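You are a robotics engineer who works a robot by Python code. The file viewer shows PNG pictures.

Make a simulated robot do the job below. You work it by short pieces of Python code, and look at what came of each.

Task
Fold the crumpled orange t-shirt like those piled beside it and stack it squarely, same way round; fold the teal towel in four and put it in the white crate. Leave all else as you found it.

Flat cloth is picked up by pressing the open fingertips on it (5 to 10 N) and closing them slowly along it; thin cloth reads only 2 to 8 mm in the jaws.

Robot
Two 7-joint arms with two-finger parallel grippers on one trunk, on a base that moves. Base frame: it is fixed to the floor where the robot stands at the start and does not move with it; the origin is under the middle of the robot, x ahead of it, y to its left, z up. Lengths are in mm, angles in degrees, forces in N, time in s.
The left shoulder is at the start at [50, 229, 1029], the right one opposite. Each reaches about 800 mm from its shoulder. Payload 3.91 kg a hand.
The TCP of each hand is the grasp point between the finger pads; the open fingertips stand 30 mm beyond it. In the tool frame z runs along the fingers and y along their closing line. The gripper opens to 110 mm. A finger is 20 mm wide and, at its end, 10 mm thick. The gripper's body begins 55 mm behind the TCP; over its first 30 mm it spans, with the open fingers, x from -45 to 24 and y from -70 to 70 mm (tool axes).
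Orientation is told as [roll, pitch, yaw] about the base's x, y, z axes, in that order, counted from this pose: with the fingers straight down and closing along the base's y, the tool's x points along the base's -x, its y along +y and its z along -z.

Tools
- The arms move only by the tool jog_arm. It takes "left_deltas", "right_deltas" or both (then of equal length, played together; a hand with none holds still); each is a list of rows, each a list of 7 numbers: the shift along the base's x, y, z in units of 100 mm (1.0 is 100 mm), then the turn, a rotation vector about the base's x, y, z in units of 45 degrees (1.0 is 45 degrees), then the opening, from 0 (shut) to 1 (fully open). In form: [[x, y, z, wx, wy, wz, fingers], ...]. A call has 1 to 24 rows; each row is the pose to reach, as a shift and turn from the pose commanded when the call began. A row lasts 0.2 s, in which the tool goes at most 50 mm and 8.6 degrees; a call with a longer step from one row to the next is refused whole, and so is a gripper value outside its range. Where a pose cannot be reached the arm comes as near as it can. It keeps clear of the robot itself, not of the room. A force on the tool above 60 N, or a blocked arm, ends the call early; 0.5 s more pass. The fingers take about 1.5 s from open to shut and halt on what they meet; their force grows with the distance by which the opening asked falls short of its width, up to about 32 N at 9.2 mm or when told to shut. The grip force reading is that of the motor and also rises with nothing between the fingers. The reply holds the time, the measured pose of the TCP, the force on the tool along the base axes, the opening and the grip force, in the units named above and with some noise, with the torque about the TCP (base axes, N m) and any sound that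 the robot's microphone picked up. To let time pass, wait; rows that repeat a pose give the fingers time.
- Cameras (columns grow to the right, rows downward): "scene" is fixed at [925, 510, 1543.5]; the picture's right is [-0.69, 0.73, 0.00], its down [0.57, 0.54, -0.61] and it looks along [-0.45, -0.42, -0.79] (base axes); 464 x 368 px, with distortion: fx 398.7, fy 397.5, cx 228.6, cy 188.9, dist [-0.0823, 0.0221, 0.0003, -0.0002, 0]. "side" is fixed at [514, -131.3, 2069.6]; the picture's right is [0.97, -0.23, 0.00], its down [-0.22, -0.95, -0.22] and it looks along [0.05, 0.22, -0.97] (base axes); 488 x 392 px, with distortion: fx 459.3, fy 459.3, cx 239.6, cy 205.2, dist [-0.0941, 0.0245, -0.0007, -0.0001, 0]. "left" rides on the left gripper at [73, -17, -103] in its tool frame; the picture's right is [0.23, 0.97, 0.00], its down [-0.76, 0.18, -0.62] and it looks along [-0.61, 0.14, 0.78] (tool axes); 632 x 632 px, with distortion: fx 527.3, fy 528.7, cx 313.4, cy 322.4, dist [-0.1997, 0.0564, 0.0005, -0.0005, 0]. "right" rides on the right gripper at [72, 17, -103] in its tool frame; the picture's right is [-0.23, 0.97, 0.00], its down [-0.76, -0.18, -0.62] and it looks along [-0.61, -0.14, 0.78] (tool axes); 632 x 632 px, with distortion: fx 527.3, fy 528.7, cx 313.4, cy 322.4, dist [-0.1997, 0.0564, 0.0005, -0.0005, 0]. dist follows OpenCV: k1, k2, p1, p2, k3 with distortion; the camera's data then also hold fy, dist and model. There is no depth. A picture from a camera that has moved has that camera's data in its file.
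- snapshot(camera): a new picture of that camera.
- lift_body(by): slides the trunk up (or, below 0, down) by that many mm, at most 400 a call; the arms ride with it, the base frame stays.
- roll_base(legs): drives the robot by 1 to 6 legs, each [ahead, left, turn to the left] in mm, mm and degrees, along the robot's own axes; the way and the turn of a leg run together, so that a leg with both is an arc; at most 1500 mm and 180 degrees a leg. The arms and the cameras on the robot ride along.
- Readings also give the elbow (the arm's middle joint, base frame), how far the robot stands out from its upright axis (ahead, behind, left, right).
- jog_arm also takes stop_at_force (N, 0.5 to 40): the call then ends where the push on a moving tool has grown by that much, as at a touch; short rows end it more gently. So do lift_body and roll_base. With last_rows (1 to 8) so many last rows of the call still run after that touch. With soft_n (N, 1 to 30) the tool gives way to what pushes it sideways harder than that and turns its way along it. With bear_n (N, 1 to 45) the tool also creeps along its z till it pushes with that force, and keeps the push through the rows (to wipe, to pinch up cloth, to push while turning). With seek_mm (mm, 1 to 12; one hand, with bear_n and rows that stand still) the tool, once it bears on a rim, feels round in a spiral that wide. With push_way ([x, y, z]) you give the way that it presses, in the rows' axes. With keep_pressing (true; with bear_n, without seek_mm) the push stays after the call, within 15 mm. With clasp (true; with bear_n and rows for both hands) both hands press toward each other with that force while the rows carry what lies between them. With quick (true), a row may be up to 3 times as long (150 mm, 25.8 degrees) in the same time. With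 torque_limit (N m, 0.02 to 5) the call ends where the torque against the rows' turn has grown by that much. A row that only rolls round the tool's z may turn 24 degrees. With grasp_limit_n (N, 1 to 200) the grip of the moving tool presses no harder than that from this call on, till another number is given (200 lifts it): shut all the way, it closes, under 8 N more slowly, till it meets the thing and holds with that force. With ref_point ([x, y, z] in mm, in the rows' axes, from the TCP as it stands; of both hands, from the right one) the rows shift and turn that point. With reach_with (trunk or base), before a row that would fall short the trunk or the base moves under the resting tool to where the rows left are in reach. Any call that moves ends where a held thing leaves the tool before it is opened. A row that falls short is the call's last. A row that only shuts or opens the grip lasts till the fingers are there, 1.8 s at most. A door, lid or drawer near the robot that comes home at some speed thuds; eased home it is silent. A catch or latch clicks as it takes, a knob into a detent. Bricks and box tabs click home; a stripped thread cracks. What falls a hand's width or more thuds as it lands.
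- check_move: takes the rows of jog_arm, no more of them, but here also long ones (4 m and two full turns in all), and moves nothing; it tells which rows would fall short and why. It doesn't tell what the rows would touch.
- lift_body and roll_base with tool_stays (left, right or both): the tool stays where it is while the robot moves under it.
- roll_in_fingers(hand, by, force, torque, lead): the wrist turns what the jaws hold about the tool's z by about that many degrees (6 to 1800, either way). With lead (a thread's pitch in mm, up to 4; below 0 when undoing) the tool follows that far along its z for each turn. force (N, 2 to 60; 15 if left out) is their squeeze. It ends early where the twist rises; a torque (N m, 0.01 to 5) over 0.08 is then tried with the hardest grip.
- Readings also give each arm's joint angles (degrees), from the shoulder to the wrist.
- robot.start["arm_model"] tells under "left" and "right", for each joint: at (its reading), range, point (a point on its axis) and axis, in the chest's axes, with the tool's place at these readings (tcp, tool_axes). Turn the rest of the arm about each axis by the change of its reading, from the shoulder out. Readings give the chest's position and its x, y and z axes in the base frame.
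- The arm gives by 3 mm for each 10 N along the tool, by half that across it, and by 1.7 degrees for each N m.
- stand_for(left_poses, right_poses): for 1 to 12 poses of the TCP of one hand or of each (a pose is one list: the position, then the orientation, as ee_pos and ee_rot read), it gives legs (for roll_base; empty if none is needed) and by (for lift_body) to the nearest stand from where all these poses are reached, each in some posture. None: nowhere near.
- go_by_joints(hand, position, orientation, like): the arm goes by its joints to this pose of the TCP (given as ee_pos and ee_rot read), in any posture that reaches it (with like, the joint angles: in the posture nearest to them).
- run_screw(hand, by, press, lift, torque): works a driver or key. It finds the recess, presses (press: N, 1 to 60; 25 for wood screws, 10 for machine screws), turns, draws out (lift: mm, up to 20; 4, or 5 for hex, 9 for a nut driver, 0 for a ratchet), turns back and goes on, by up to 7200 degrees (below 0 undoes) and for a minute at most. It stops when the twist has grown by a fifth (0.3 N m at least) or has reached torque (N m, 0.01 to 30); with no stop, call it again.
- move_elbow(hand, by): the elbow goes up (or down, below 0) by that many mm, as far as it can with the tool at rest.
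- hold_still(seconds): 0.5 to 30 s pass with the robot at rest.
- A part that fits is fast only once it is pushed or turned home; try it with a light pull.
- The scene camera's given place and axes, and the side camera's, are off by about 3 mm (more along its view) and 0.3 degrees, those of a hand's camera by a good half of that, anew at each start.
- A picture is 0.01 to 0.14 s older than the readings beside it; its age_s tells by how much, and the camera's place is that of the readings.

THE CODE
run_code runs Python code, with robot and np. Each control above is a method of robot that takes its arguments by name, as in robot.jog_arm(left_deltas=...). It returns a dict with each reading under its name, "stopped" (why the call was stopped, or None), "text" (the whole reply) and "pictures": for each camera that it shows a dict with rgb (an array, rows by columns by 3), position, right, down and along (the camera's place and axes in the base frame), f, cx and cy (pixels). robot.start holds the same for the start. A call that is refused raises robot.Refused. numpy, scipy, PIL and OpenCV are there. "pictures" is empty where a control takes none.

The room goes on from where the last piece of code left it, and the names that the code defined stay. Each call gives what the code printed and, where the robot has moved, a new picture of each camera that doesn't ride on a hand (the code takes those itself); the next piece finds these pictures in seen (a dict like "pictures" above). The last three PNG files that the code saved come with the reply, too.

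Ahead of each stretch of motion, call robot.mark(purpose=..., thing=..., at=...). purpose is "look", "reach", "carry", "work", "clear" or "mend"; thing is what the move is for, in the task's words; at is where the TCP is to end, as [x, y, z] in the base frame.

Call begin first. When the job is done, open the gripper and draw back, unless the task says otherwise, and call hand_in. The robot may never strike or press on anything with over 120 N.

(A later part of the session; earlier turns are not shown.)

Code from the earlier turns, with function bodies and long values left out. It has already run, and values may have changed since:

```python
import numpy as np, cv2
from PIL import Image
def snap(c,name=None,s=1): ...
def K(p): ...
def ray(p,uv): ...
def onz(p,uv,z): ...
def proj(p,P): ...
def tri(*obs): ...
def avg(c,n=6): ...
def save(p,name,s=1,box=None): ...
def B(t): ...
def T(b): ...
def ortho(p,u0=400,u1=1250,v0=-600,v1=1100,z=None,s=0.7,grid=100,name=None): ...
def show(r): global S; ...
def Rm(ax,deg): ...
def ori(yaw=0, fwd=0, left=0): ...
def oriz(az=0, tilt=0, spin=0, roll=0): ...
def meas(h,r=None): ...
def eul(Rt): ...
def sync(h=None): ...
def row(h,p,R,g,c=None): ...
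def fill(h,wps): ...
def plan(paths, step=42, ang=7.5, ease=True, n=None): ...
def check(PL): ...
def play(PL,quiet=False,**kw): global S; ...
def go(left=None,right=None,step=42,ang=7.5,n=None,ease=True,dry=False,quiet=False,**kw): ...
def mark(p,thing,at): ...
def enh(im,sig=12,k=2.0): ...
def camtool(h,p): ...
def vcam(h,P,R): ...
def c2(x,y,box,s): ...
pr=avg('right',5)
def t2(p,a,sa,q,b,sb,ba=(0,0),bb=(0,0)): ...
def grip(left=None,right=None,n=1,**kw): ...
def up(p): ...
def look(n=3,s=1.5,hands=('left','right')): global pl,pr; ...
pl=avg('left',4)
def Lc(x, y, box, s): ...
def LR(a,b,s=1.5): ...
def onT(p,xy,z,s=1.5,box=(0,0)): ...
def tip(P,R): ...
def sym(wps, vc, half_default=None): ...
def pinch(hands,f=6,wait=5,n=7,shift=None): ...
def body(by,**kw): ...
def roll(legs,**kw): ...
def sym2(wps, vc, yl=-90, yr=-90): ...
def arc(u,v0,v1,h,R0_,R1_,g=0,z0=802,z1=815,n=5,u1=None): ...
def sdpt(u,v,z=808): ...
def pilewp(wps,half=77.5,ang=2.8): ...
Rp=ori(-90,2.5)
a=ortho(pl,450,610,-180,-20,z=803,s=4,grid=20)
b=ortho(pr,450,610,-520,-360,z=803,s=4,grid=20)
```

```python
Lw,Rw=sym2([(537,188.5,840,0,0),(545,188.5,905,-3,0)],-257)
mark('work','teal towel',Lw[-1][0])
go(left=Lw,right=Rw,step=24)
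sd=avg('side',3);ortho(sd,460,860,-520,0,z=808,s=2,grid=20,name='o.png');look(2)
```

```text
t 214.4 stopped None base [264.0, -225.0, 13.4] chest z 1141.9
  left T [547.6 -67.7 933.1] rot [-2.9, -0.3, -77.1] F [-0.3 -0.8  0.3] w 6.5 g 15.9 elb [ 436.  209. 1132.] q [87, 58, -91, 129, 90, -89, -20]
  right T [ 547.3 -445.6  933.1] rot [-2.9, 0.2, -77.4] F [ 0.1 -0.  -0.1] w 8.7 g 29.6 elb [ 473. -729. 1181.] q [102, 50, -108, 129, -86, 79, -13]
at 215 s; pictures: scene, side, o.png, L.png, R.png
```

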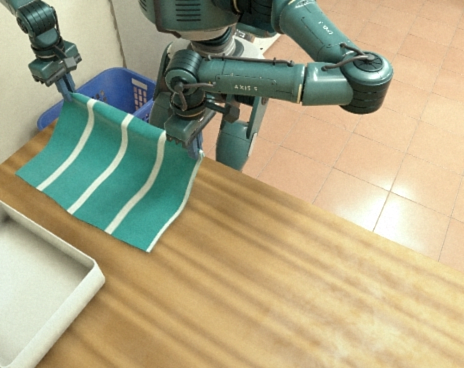

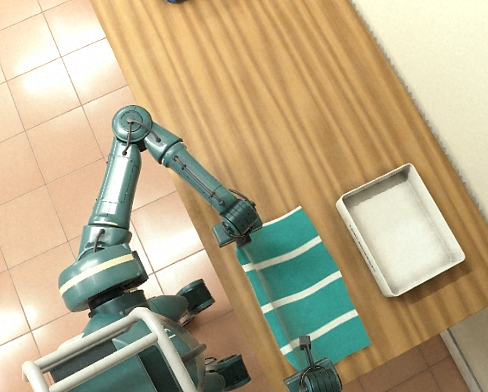

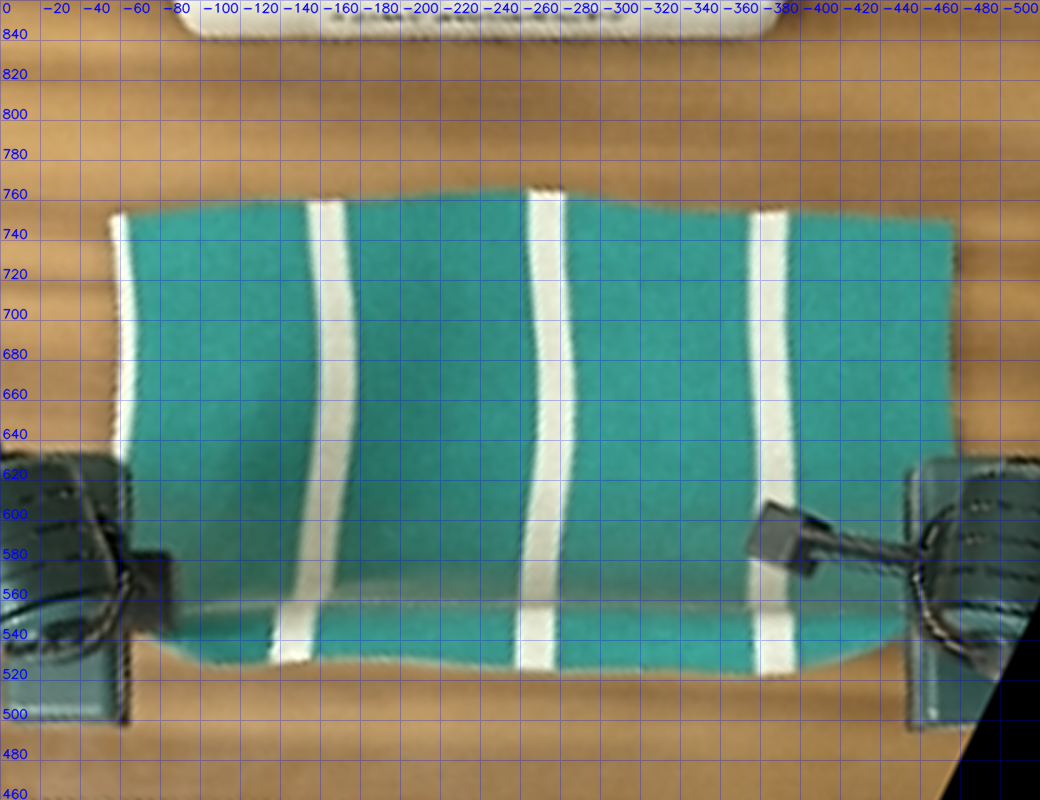

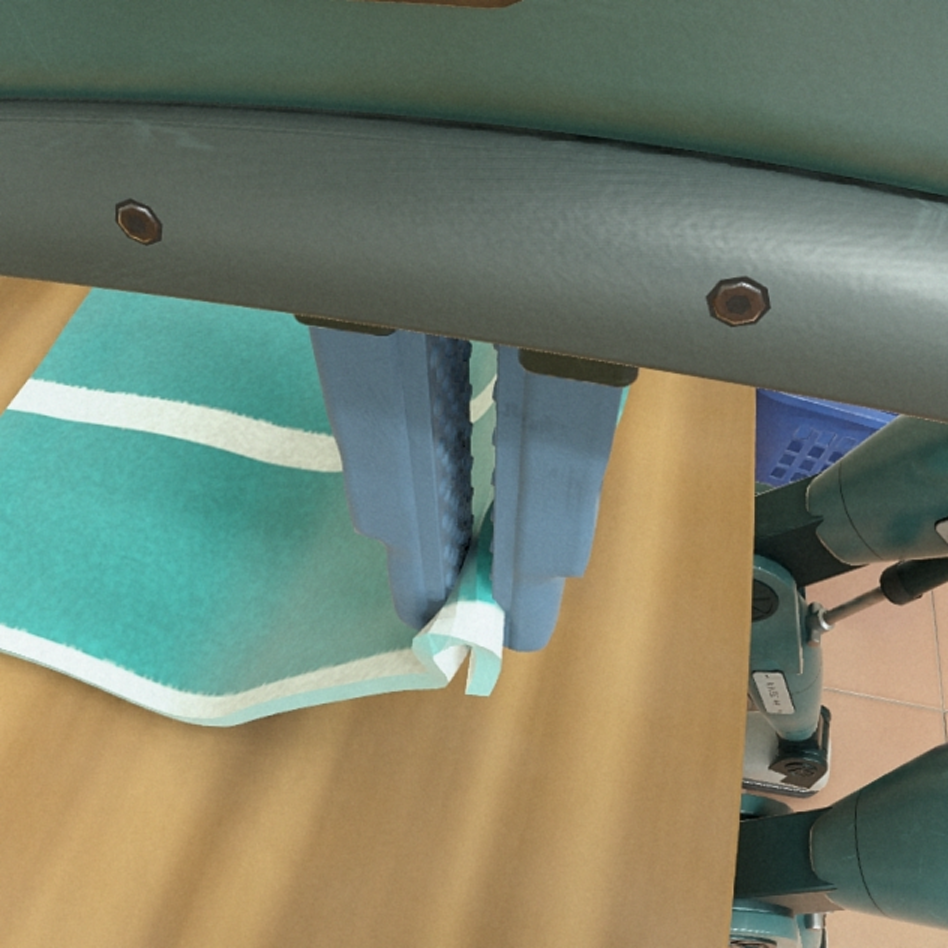

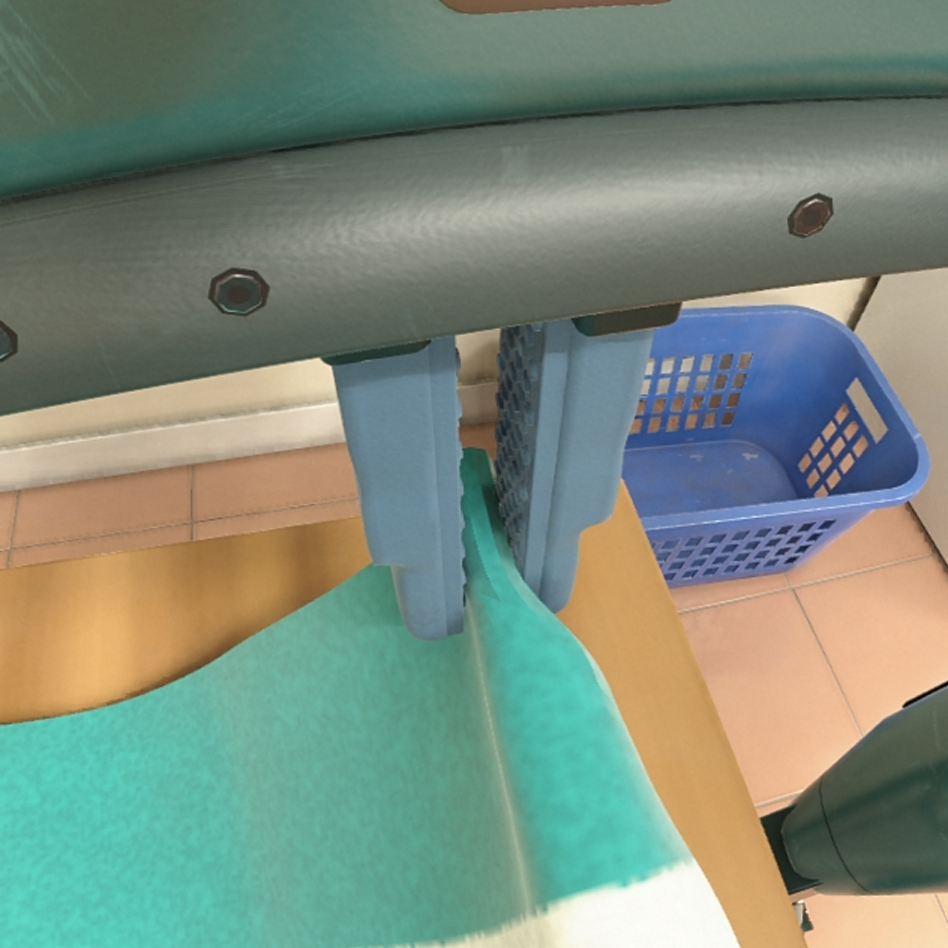

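```python
def sym3(wps):
    L=[];R=[]
    for u,vc,z,fw,g in wps:
        l,r=sym2([(u,188.5,z,fw,g)],vc);L+=l;R+=r
    return L,R
Lw,Rw=sym3([(612,-262,898,-12,0),(680,-267,862,-24,0),(706,-269,826,-32,0)])
r=go(left=Lw,right=Rw,dry=True)
if 'every row' in r['text']:
    mark('work','teal towel',Lw[-1][0])
    go(left=Lw,right=Rw,step=26,ang=5)
    sd=avg('side',3);ortho(sd,460,860,-520,0,z=810,s=2,grid=20,name='o.png');look(2)
```

```text
6 rows: every row is in reach
t 217.0 stopped None base [264.0, -225.0, 13.4] chest z 1142.3
  left T [722.  -79.7 849. ] rot [-32.0, -0.2, -77.0] F [-0.1 -0.3  0.4] w 4.6 g 31.9 elb [ 552.   32. 1080.] q [78, 18, -94, 44, 102, -105, -63]
  right T [ 723.  -458.1  849.9] rot [-31.6, 0.1, -77.4] F [ 0.   0.  -0.1] w 4.6 g 31.8 elb [ 561. -578. 1101.] q [83, 18, -107, 46, -67, 100, -62]
at 217 s; pictures: scene, side, o.png, L.png, R.png
```

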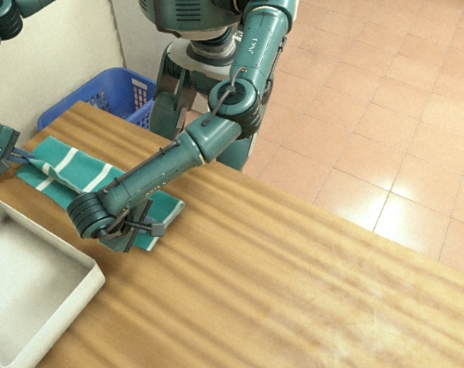

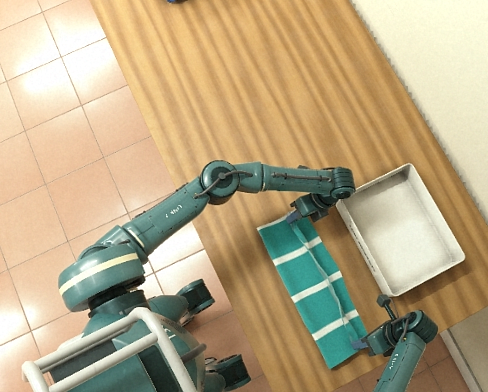

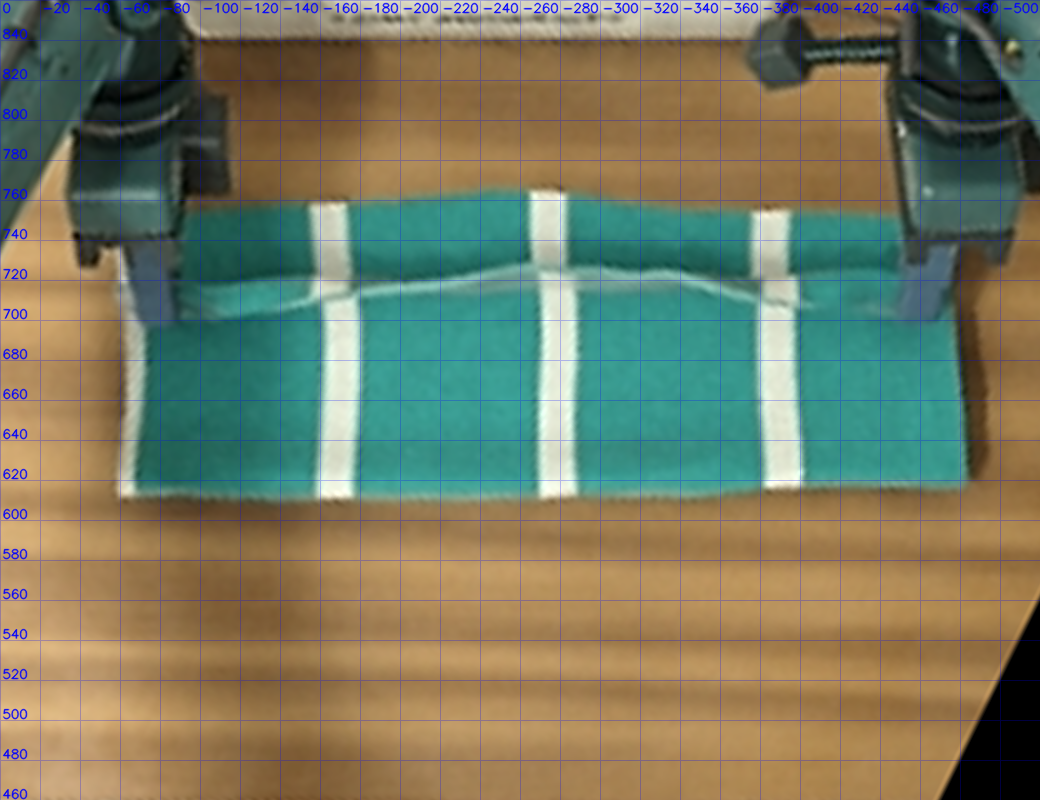

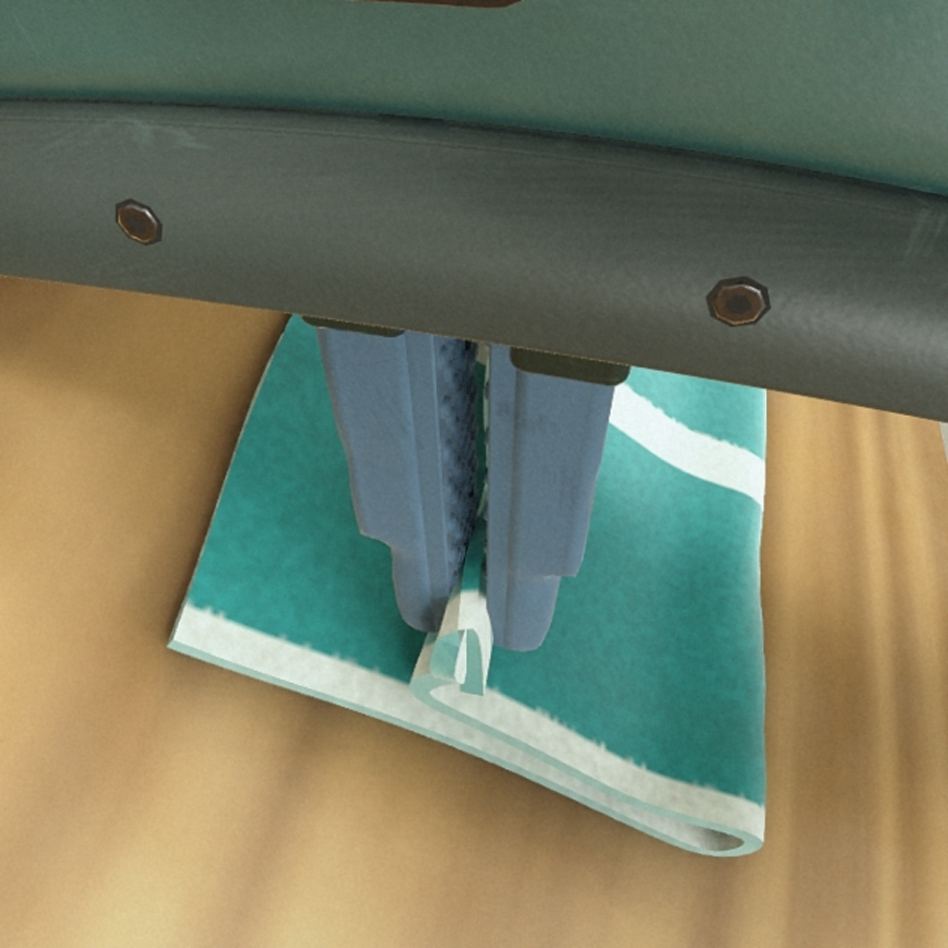

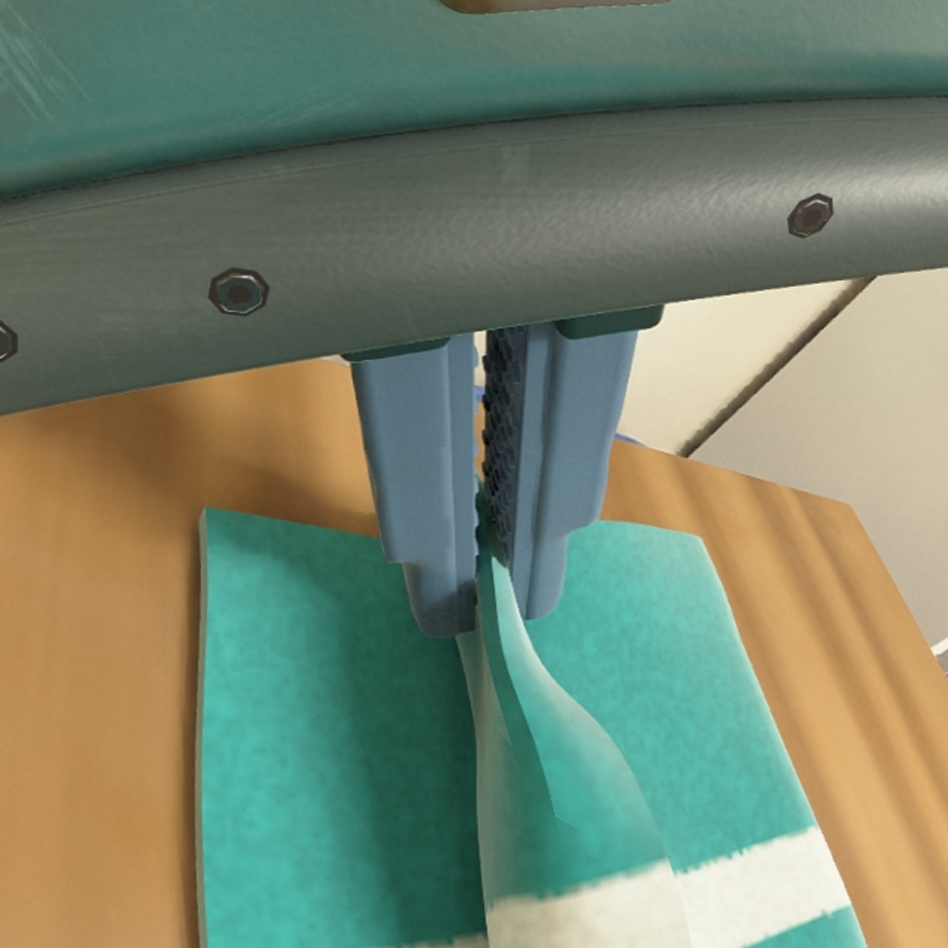

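```python
La,Ra=sym3([(717,-265,830,-31,.24)])
Lb,Rb=sym3([(748,-265,842,-20,.3),(752,-265,900,-8,.4)])
Rq=ori(-180,0,0)
Lc_=[([660,40,1020],ori(-80,0),.8)];Rc=[(tip([688,-462,880],Rq),Rq,.55)]
r=go(left=La+Lb+Lc_,right=Ra+Rb+Rc,dry=True)
if 'every row' in r['text']:
    mark('clear','teal towel',Lb[-1][0])
    go(left=La,right=Ra,n=3,ease=False,quiet=True)
    mark('reach','teal towel right end',Rc[-1][0])
    go(left=Lb+Lc_,right=Rb+Rc,step=30,ang=8.2)
    sd=avg('side',3);ortho(sd,460,860,-520,0,z=812,s=2,grid=20,name='o.png');look(3)
```

```text
18 rows: every row is in reach
t 222.2 stopped None base [264.0, -225.0, 13.4] chest z 1141.7
  left T [ 660.6   41.  1018.2] rot [0.0, -0.3, -67.1] F [-0.3 -0.8  0.8] w 88.5 g 0.0 elb [ 420.  217. 1166.] q [98, 61, -89, 101, 96, -97, -40]
  right T [ 688.9 -462.5  908.1] rot [-0.2, 0.3, -167.3] F [-0.2 -0.4  0.3] w 61.2 g 0.0 elb [ 509. -687. 1191.] q [103, 40, -116, 98, -82, 71, 55]
at 222 s; pictures: scene, side, o.png, L.png, R.png
```

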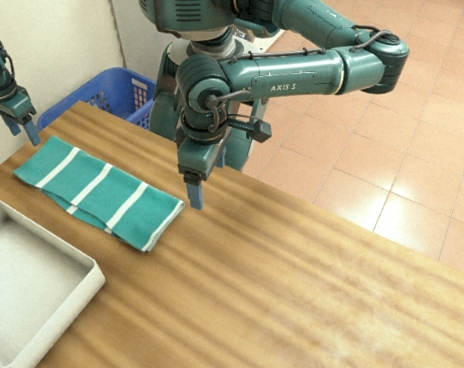

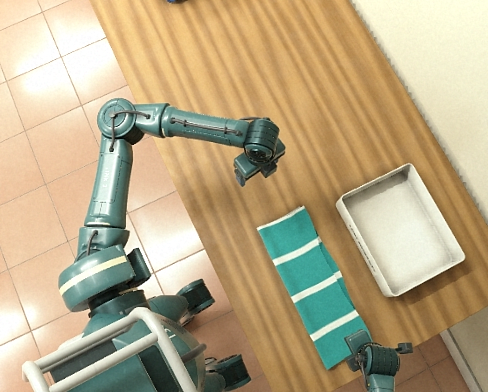

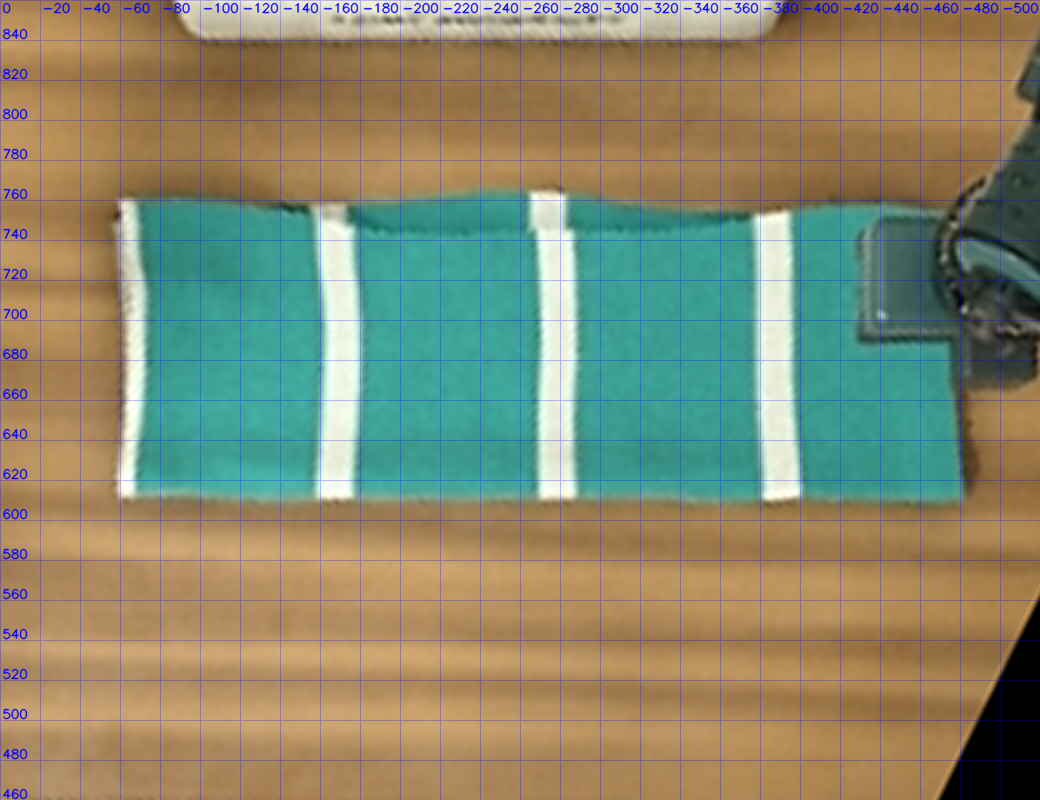

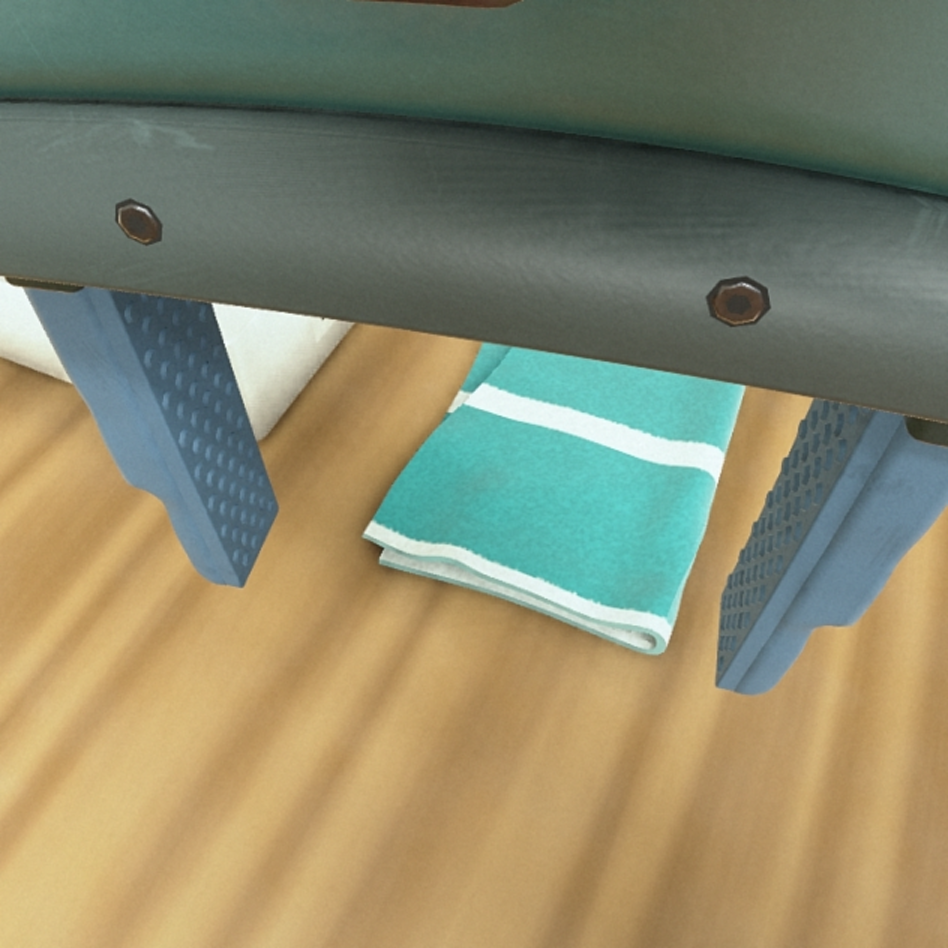

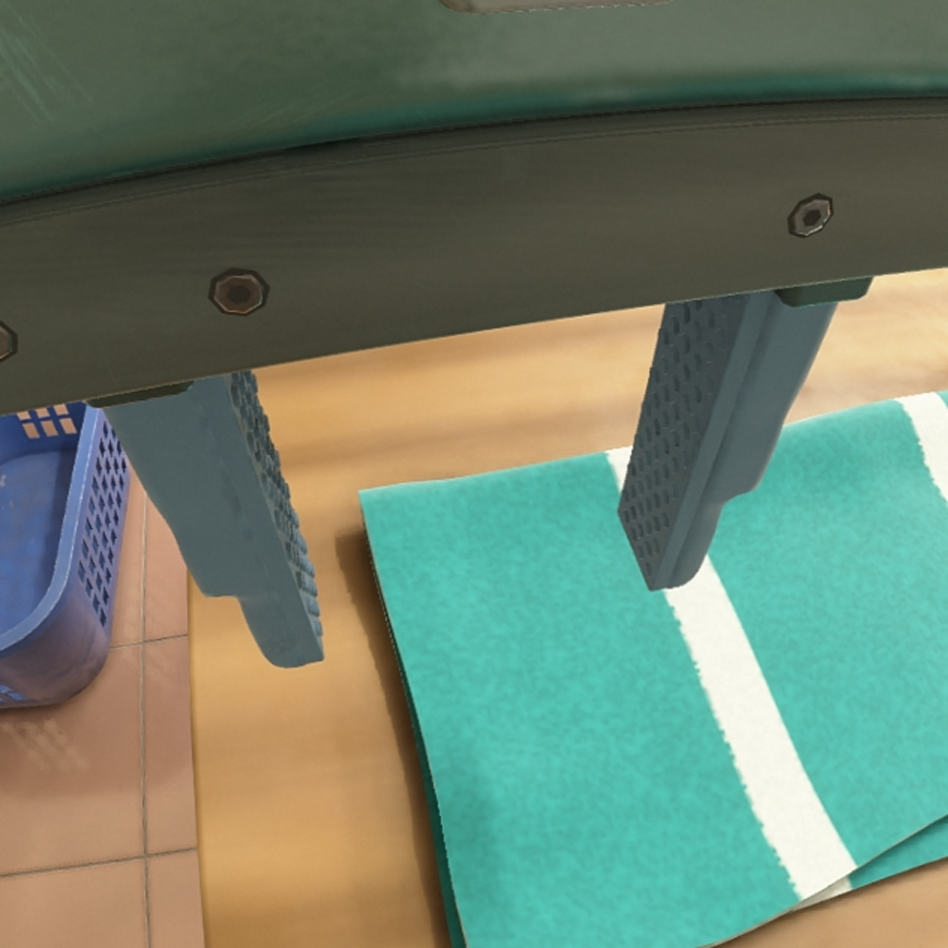

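```python
a=ortho(pr,590,790,-520,-360,z=807,s=4,grid=20);b=ortho(pl,590,790,-180,-20,z=807,s=4,grid=20)
Image.fromarray(np.hstack([b,a])).save('o.png')
Rq=ori(-180,0,5)
Rw=[(tip([688,-456,830],Rq),Rq,.56),(tip([688,-456,812],Rq),Rq,.56)]
Re=ori(-180,8,-30)
Ra=arc(688,-432,-112,125,Rq,Re,z0=806,z1=836,u1=688)
go(right=Rw+Ra,dry=True)
```

```text
15 rows: right hand would fall short: row 12, 13, 14, 15 (row 12: joint 2 at its end (1 is at the shoulder); short by 8.0 mm and 1.0 degrees; no clear posture reaches the last pose from here; it does with the base 71.0 mm ahead and 71.0 to the left; it does with the tool turned by [24.0, -13.0, 13.0] degrees about the base axes; with reach_with the robot looks for a place from which the rows are in reach)
at 222 s; pictures: scene, side, o.png
```

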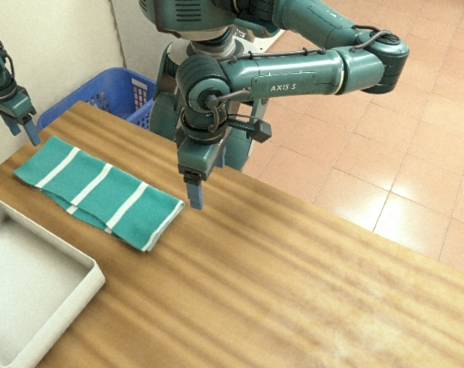

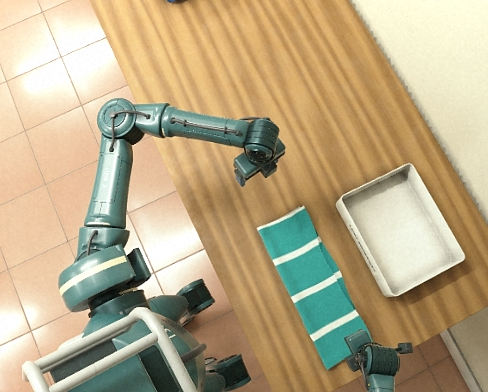

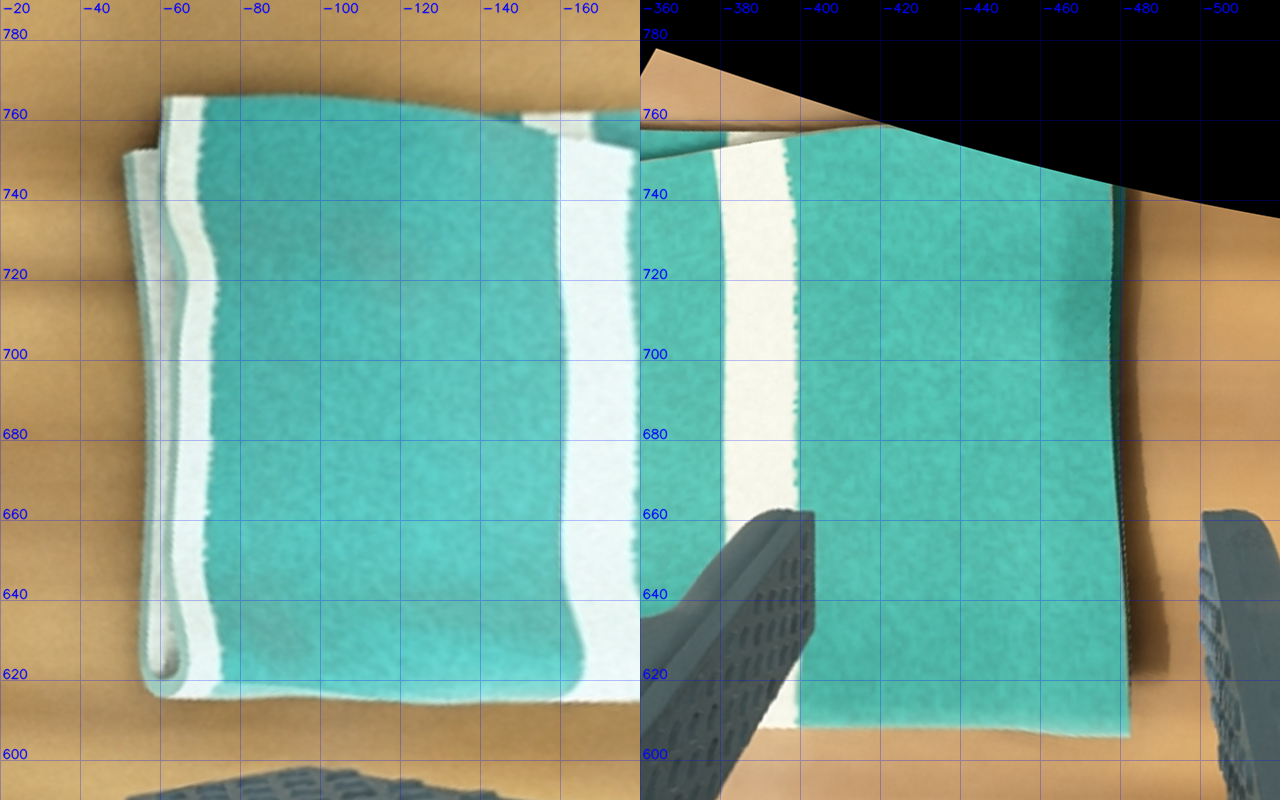

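```python
mark('reach','teal towel right end',[689,-462,908])
roll([[42,118,0]],tool_stays='right')
print(T([*S['robot x, y, heading'][:2],0]))
go(right=Rw+Ra,dry=True)
```

```text
t 225.5 stopped None base [279.3, -98.2, 13.3] chest z 1141.4
  left T [ 700.8  158.7 1018.2] rot [0.0, -0.3, -67.2] F [-0.2 -0.6  0.7] w 88.5 g 0.0 elb [ 461.  335. 1166.] q [98, 61, -89, 101, 96, -97, -40]
  right T [ 687.7 -462.9  908.5] rot [-0.3, 0.2, -167.2] F [-0.2 -0.4  0.1] w 61.2 g 0.2 elb [ 465. -648. 1182.] q [108, 61, -120, 107, -86, 73, 44]
[ 250.60315219 -157.63816198    0.        ]
15 rows: every row is in reach
at 225 s; pictures: scene, side
```

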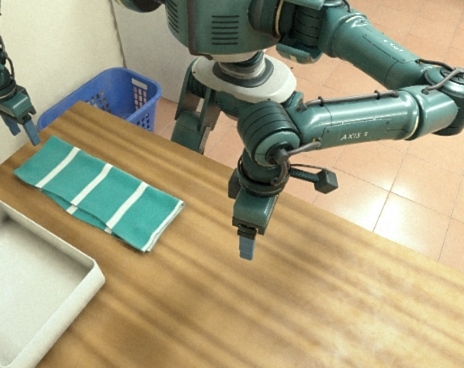

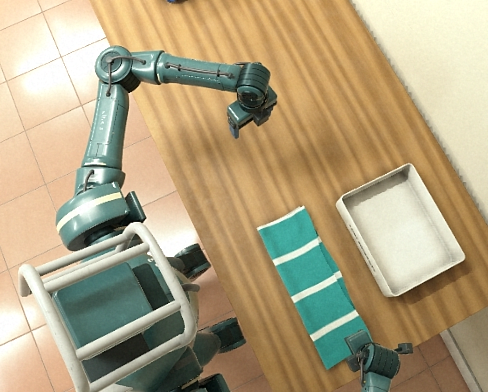

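```python
Rw=[(tip([686,-456,835],Rq),Rq,.56),(tip([686,-456,812],Rq),Rq,.56)]
mark('reach','teal towel right end',Rw[-1][0])
go(right=Rw,quiet=True)
pinch(['right'],f=7,wait=4,n=8,shift={'right':[0,20,0]})
look(2,hands=['right']);sc=avg('scene',2);save(sc,'sc.png',5,box=(0,90,200,270))
```

```text
t 229.4 stopped None base [279.3, -98.1, 13.3] chest z 1141.4
  left T [ 700.6  159.2 1018.2] rot [0.0, -0.3, -67.2] F [-0.1 -0.2  0.8] w 88.5 g 0.1 elb [ 461.  335. 1166.] q [98, 61, -89, 101, 96, -97, -40]
  right T [ 686.8 -438.4  835. ] rot [-4.8, 0.4, -167.1] F [-0.1 -3.1  7.4] w 9.1 g 32.0 elb [ 485. -637. 1152.] q [96, 58, -120, 104, -89, 61, 45]
at 229 s; pictures: scene, side, R.png, sc.png
```

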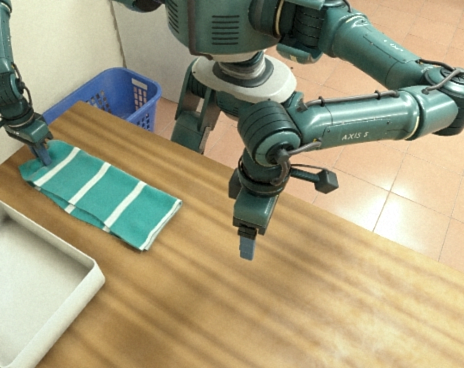

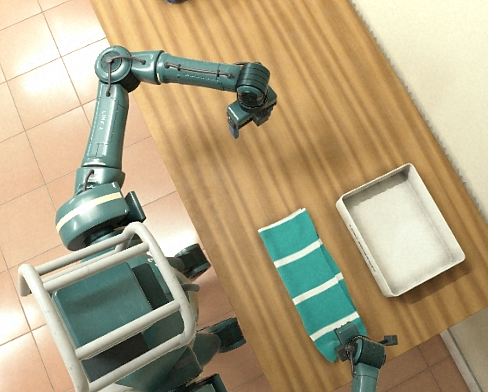

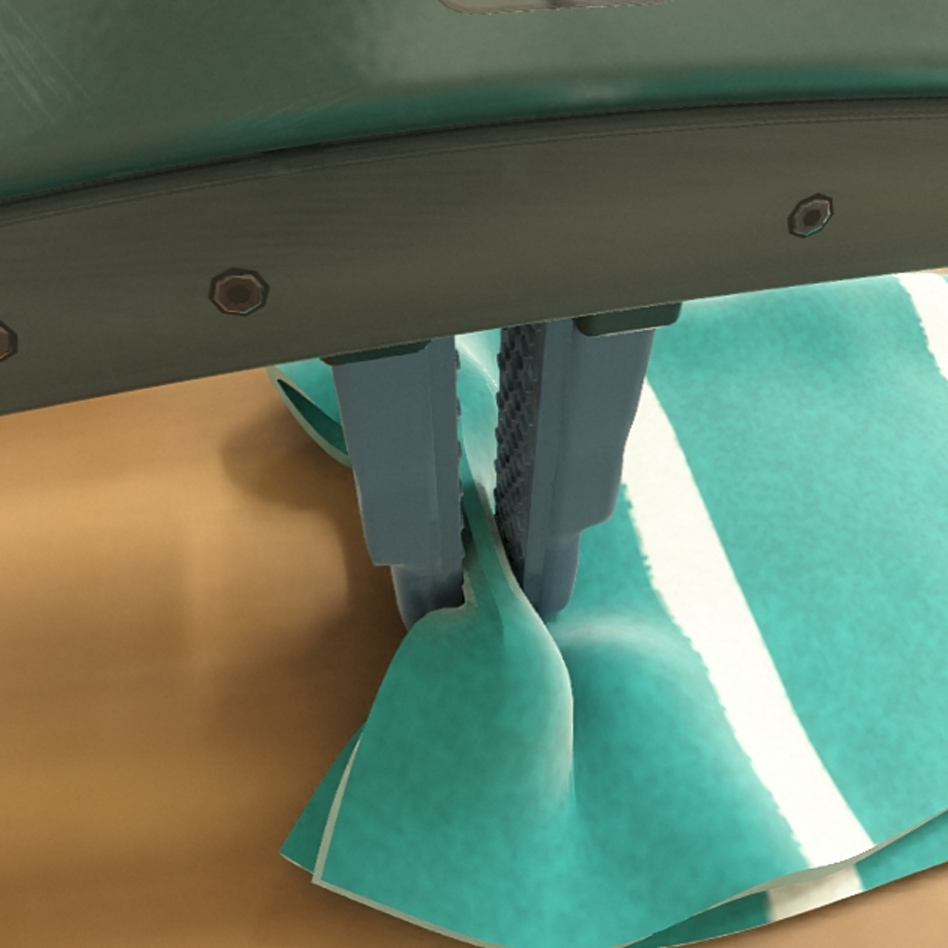

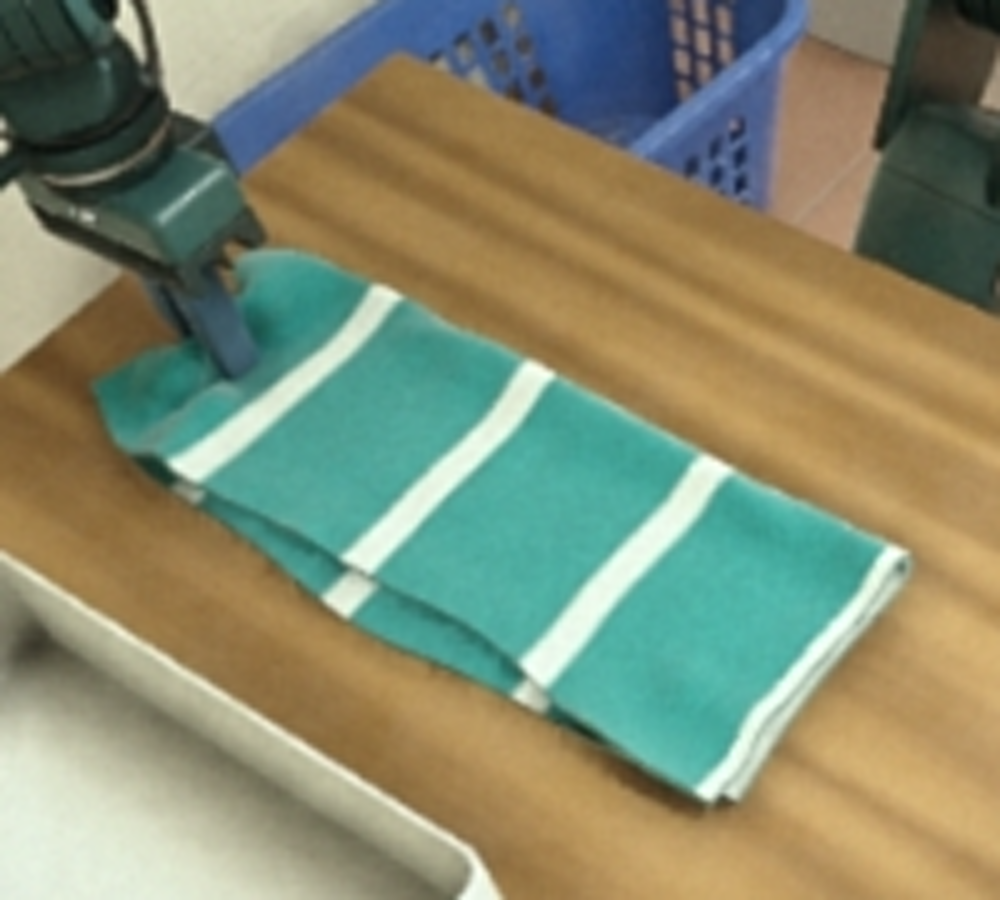

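```python
R1_=ori(-180,0,0);R2_=ori(-180,0,-8)
Rw=[(tip([686,-425,860],R1_),R1_,0),(tip([686,-365,945],R2_),R2_,0)]
mark('work','teal towel',Rw[-1][0])
go(right=Rw,step=26)
sd=avg('side',3);ortho(sd,520,860,-520,0,z=812,s=2,grid=20,name='o.png');sc=avg('scene',2);save(sc,'sc.png',5,box=(0,70,200,270));look(2,hands=['right'])
```

```text
t 231.5 stopped None base [279.3, -98.1, 13.3] chest z 1141.4
  left T [ 701.   158.9 1018.1] rot [0.0, -0.3, -67.2] F [-0.1 -0.6  0.4] w 88.5 g 0.0 elb [ 461.  335. 1166.] q [98, 61, -89, 101, 96, -97, -40]
  right T [ 685.1 -360.3  972.2] rot [7.6, -0.3, -167.2] F [-0.  -0.1 -0.4] w 7.2 g 28.3 elb [ 529. -584. 1222.] q [112, 43, -114, 109, -81, 84, 62]
at 232 s; pictures: scene, side, o.png, sc.png, R.png
```

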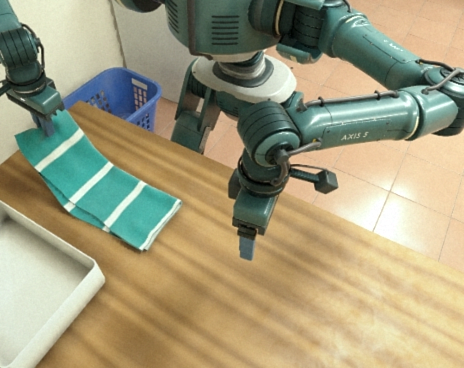

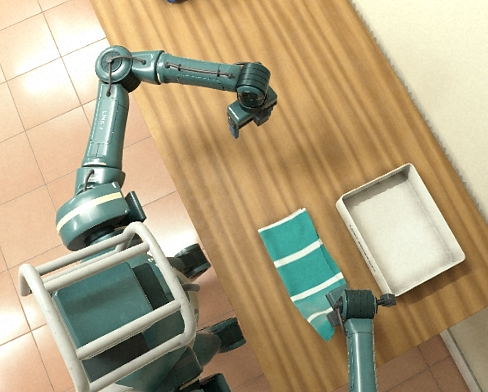

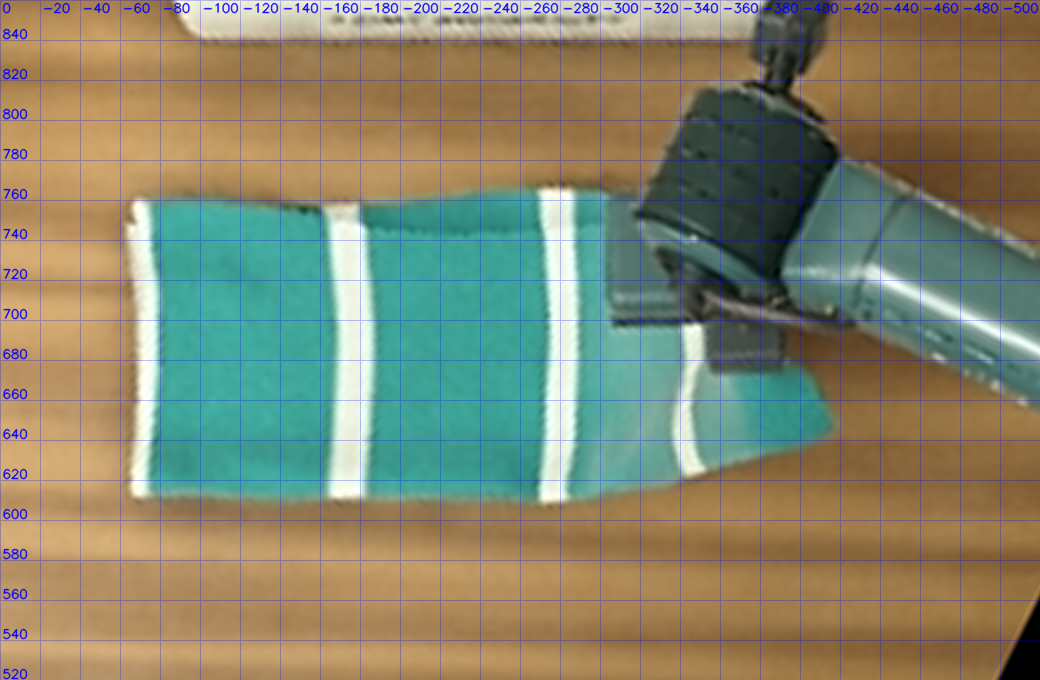

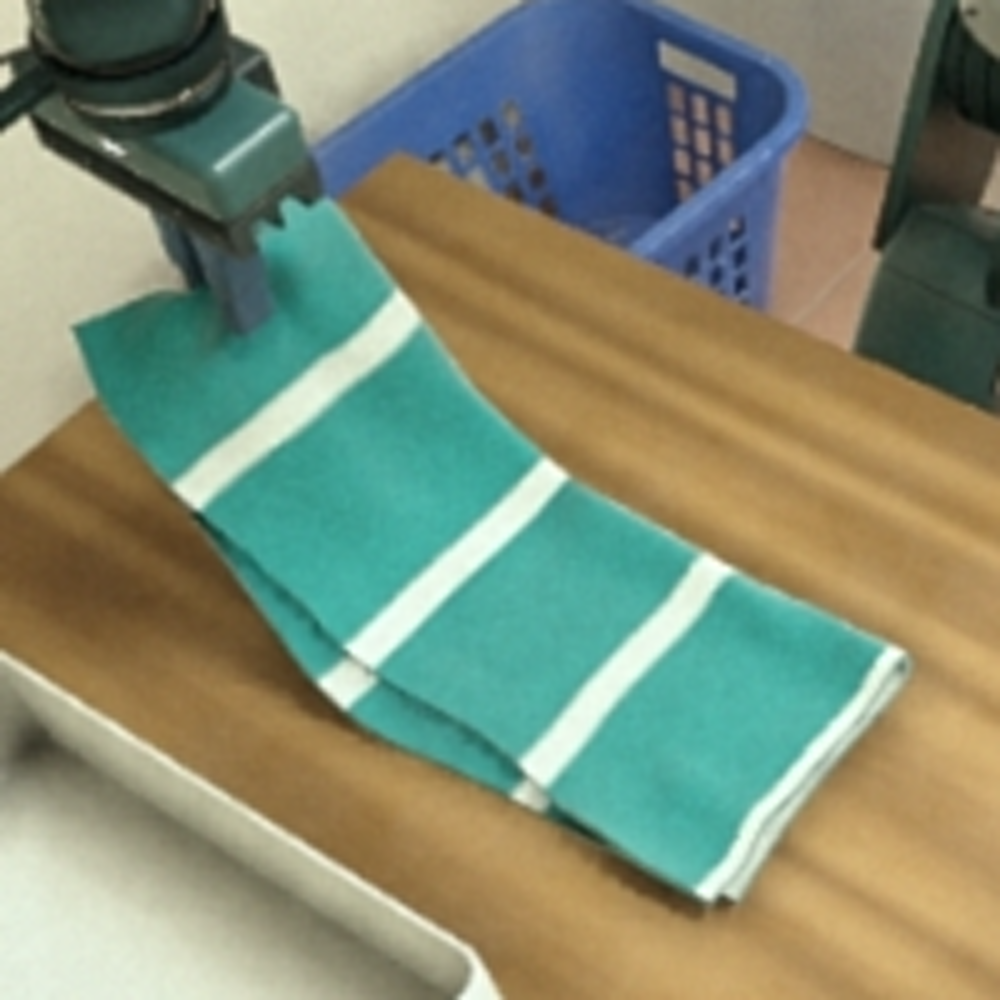

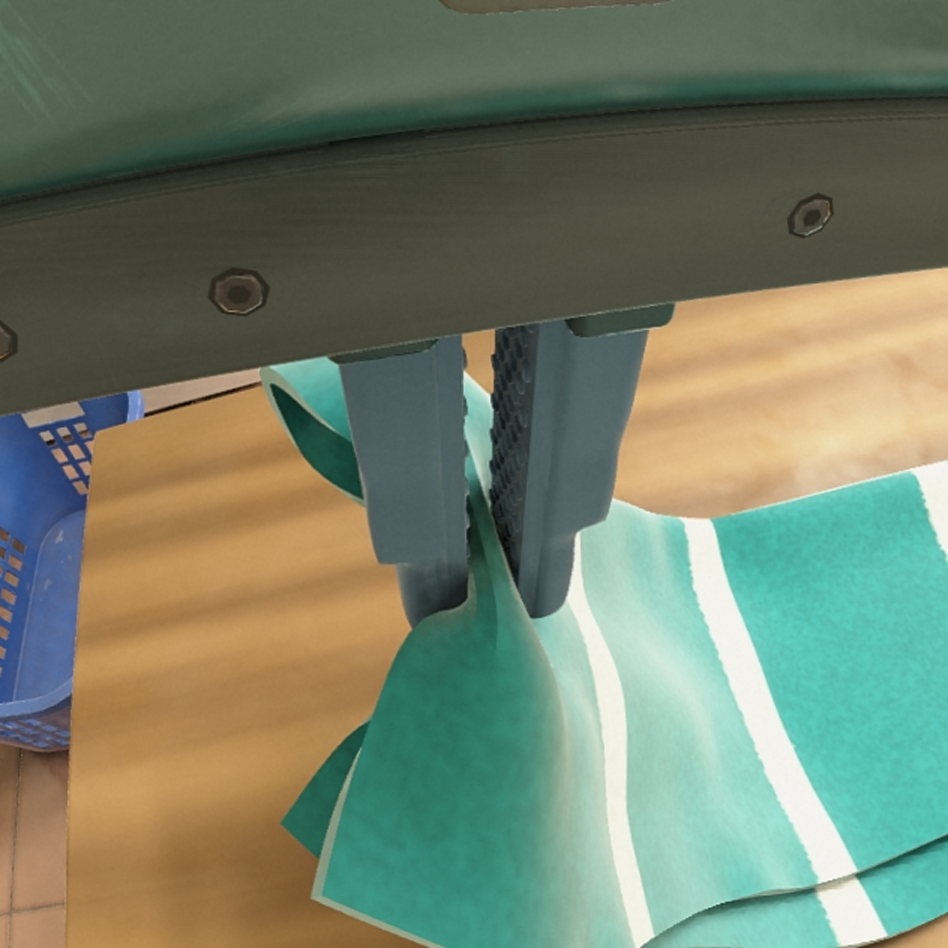

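```python
def rw(wps): 
    return [(tip([u,v,z],ori(-180,fw,le)),ori(-180,fw,le),g) for u,v,z,fw,le,g in wps]
Rw=rw([(686,-272,952,0,-20,0),(686,-178,912,4,-34,0),(686,-123,838,8,-44,0)])
Rr1=rw([(686,-112,840,8,-43,.28)])
Rr2=rw([(686,-78,850,8,-28,.33),(686,-80,915,4,-12,.45)])
r=go(right=Rw+Rr1+Rr2,dry=True)
if 'every row' in r['text']:
    mark('work','teal towel',Rw[-1][0])
    go(right=Rw,step=26,ang=5)
    sd=avg('side',3);ortho(sd,520,860,-420,0,z=816,s=2.4,grid=20,name='o.png');sc=avg('scene',2);save(sc,'sc.png',5,box=(40,110,240,290));look(2,hands=['right'])
```

```text
15 rows: right hand would fall short: row 10 (row 10: joint 2, 6 at its end (1 is at the shoulder); short by 4.0 mm and 0.0 degrees; another posture of the arm reaches the last pose; with reach_with the robot looks for a place from which the rows are in reach)
at 232 s; pictures: scene, side
```

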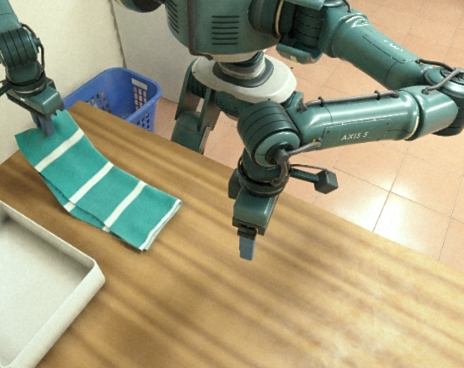

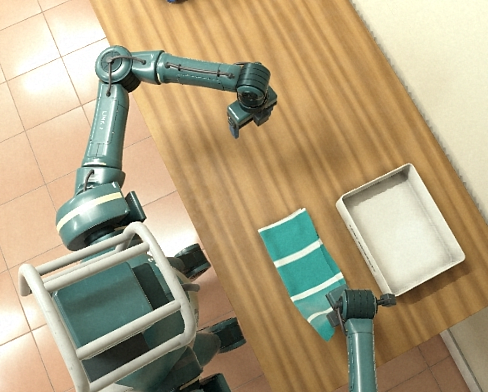

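```python
Rw=rw([(686,-272,952,0,-18,0),(686,-178,912,2,-30,0),(686,-123,837,4,-38,0)])
Rr1=rw([(686,-112,839,4,-37,.28)])
Rr2=rw([(686,-80,849,4,-24,.33),(686,-82,915,2,-10,.45)])
r=go(right=Rw+Rr1+Rr2,dry=True)
if 'every row' in r['text']:
    mark('work','teal towel',Rw[-1][0])
    go(right=Rw,step=26,ang=5)
    sd=avg('side',3);ortho(sd,520,860,-420,0,z=816,s=2.4,grid=20,name='o.png');sc=avg('scene',2);save(sc,'sc.png',5,box=(40,110,240,290));look(2,hands=['right'])
```

```text
14 rows: every row is in reach
t 234.7 stopped None base [279.3, -98.1, 13.3] chest z 1139.4
  left T [ 701.   158.9 1018.4] rot [0.0, -0.3, -67.2] F [-0.3 -0.5  0.4] w 88.5 g 0.1 elb [ 461.  335. 1165.] q [99, 61, -89, 101, 96, -98, -40]
  right T [ 682.9 -103.8  858.3] rot [37.6, 3.8, -166.2] F [-0.4 -0.5  0.1] w 7.2 g 28.0 elb [ 580. -248. 1130.] q [90, -23, -121, 56, -84, 100, 77]
at 235 s; pictures: scene, side, o.png, sc.png, R.png
```

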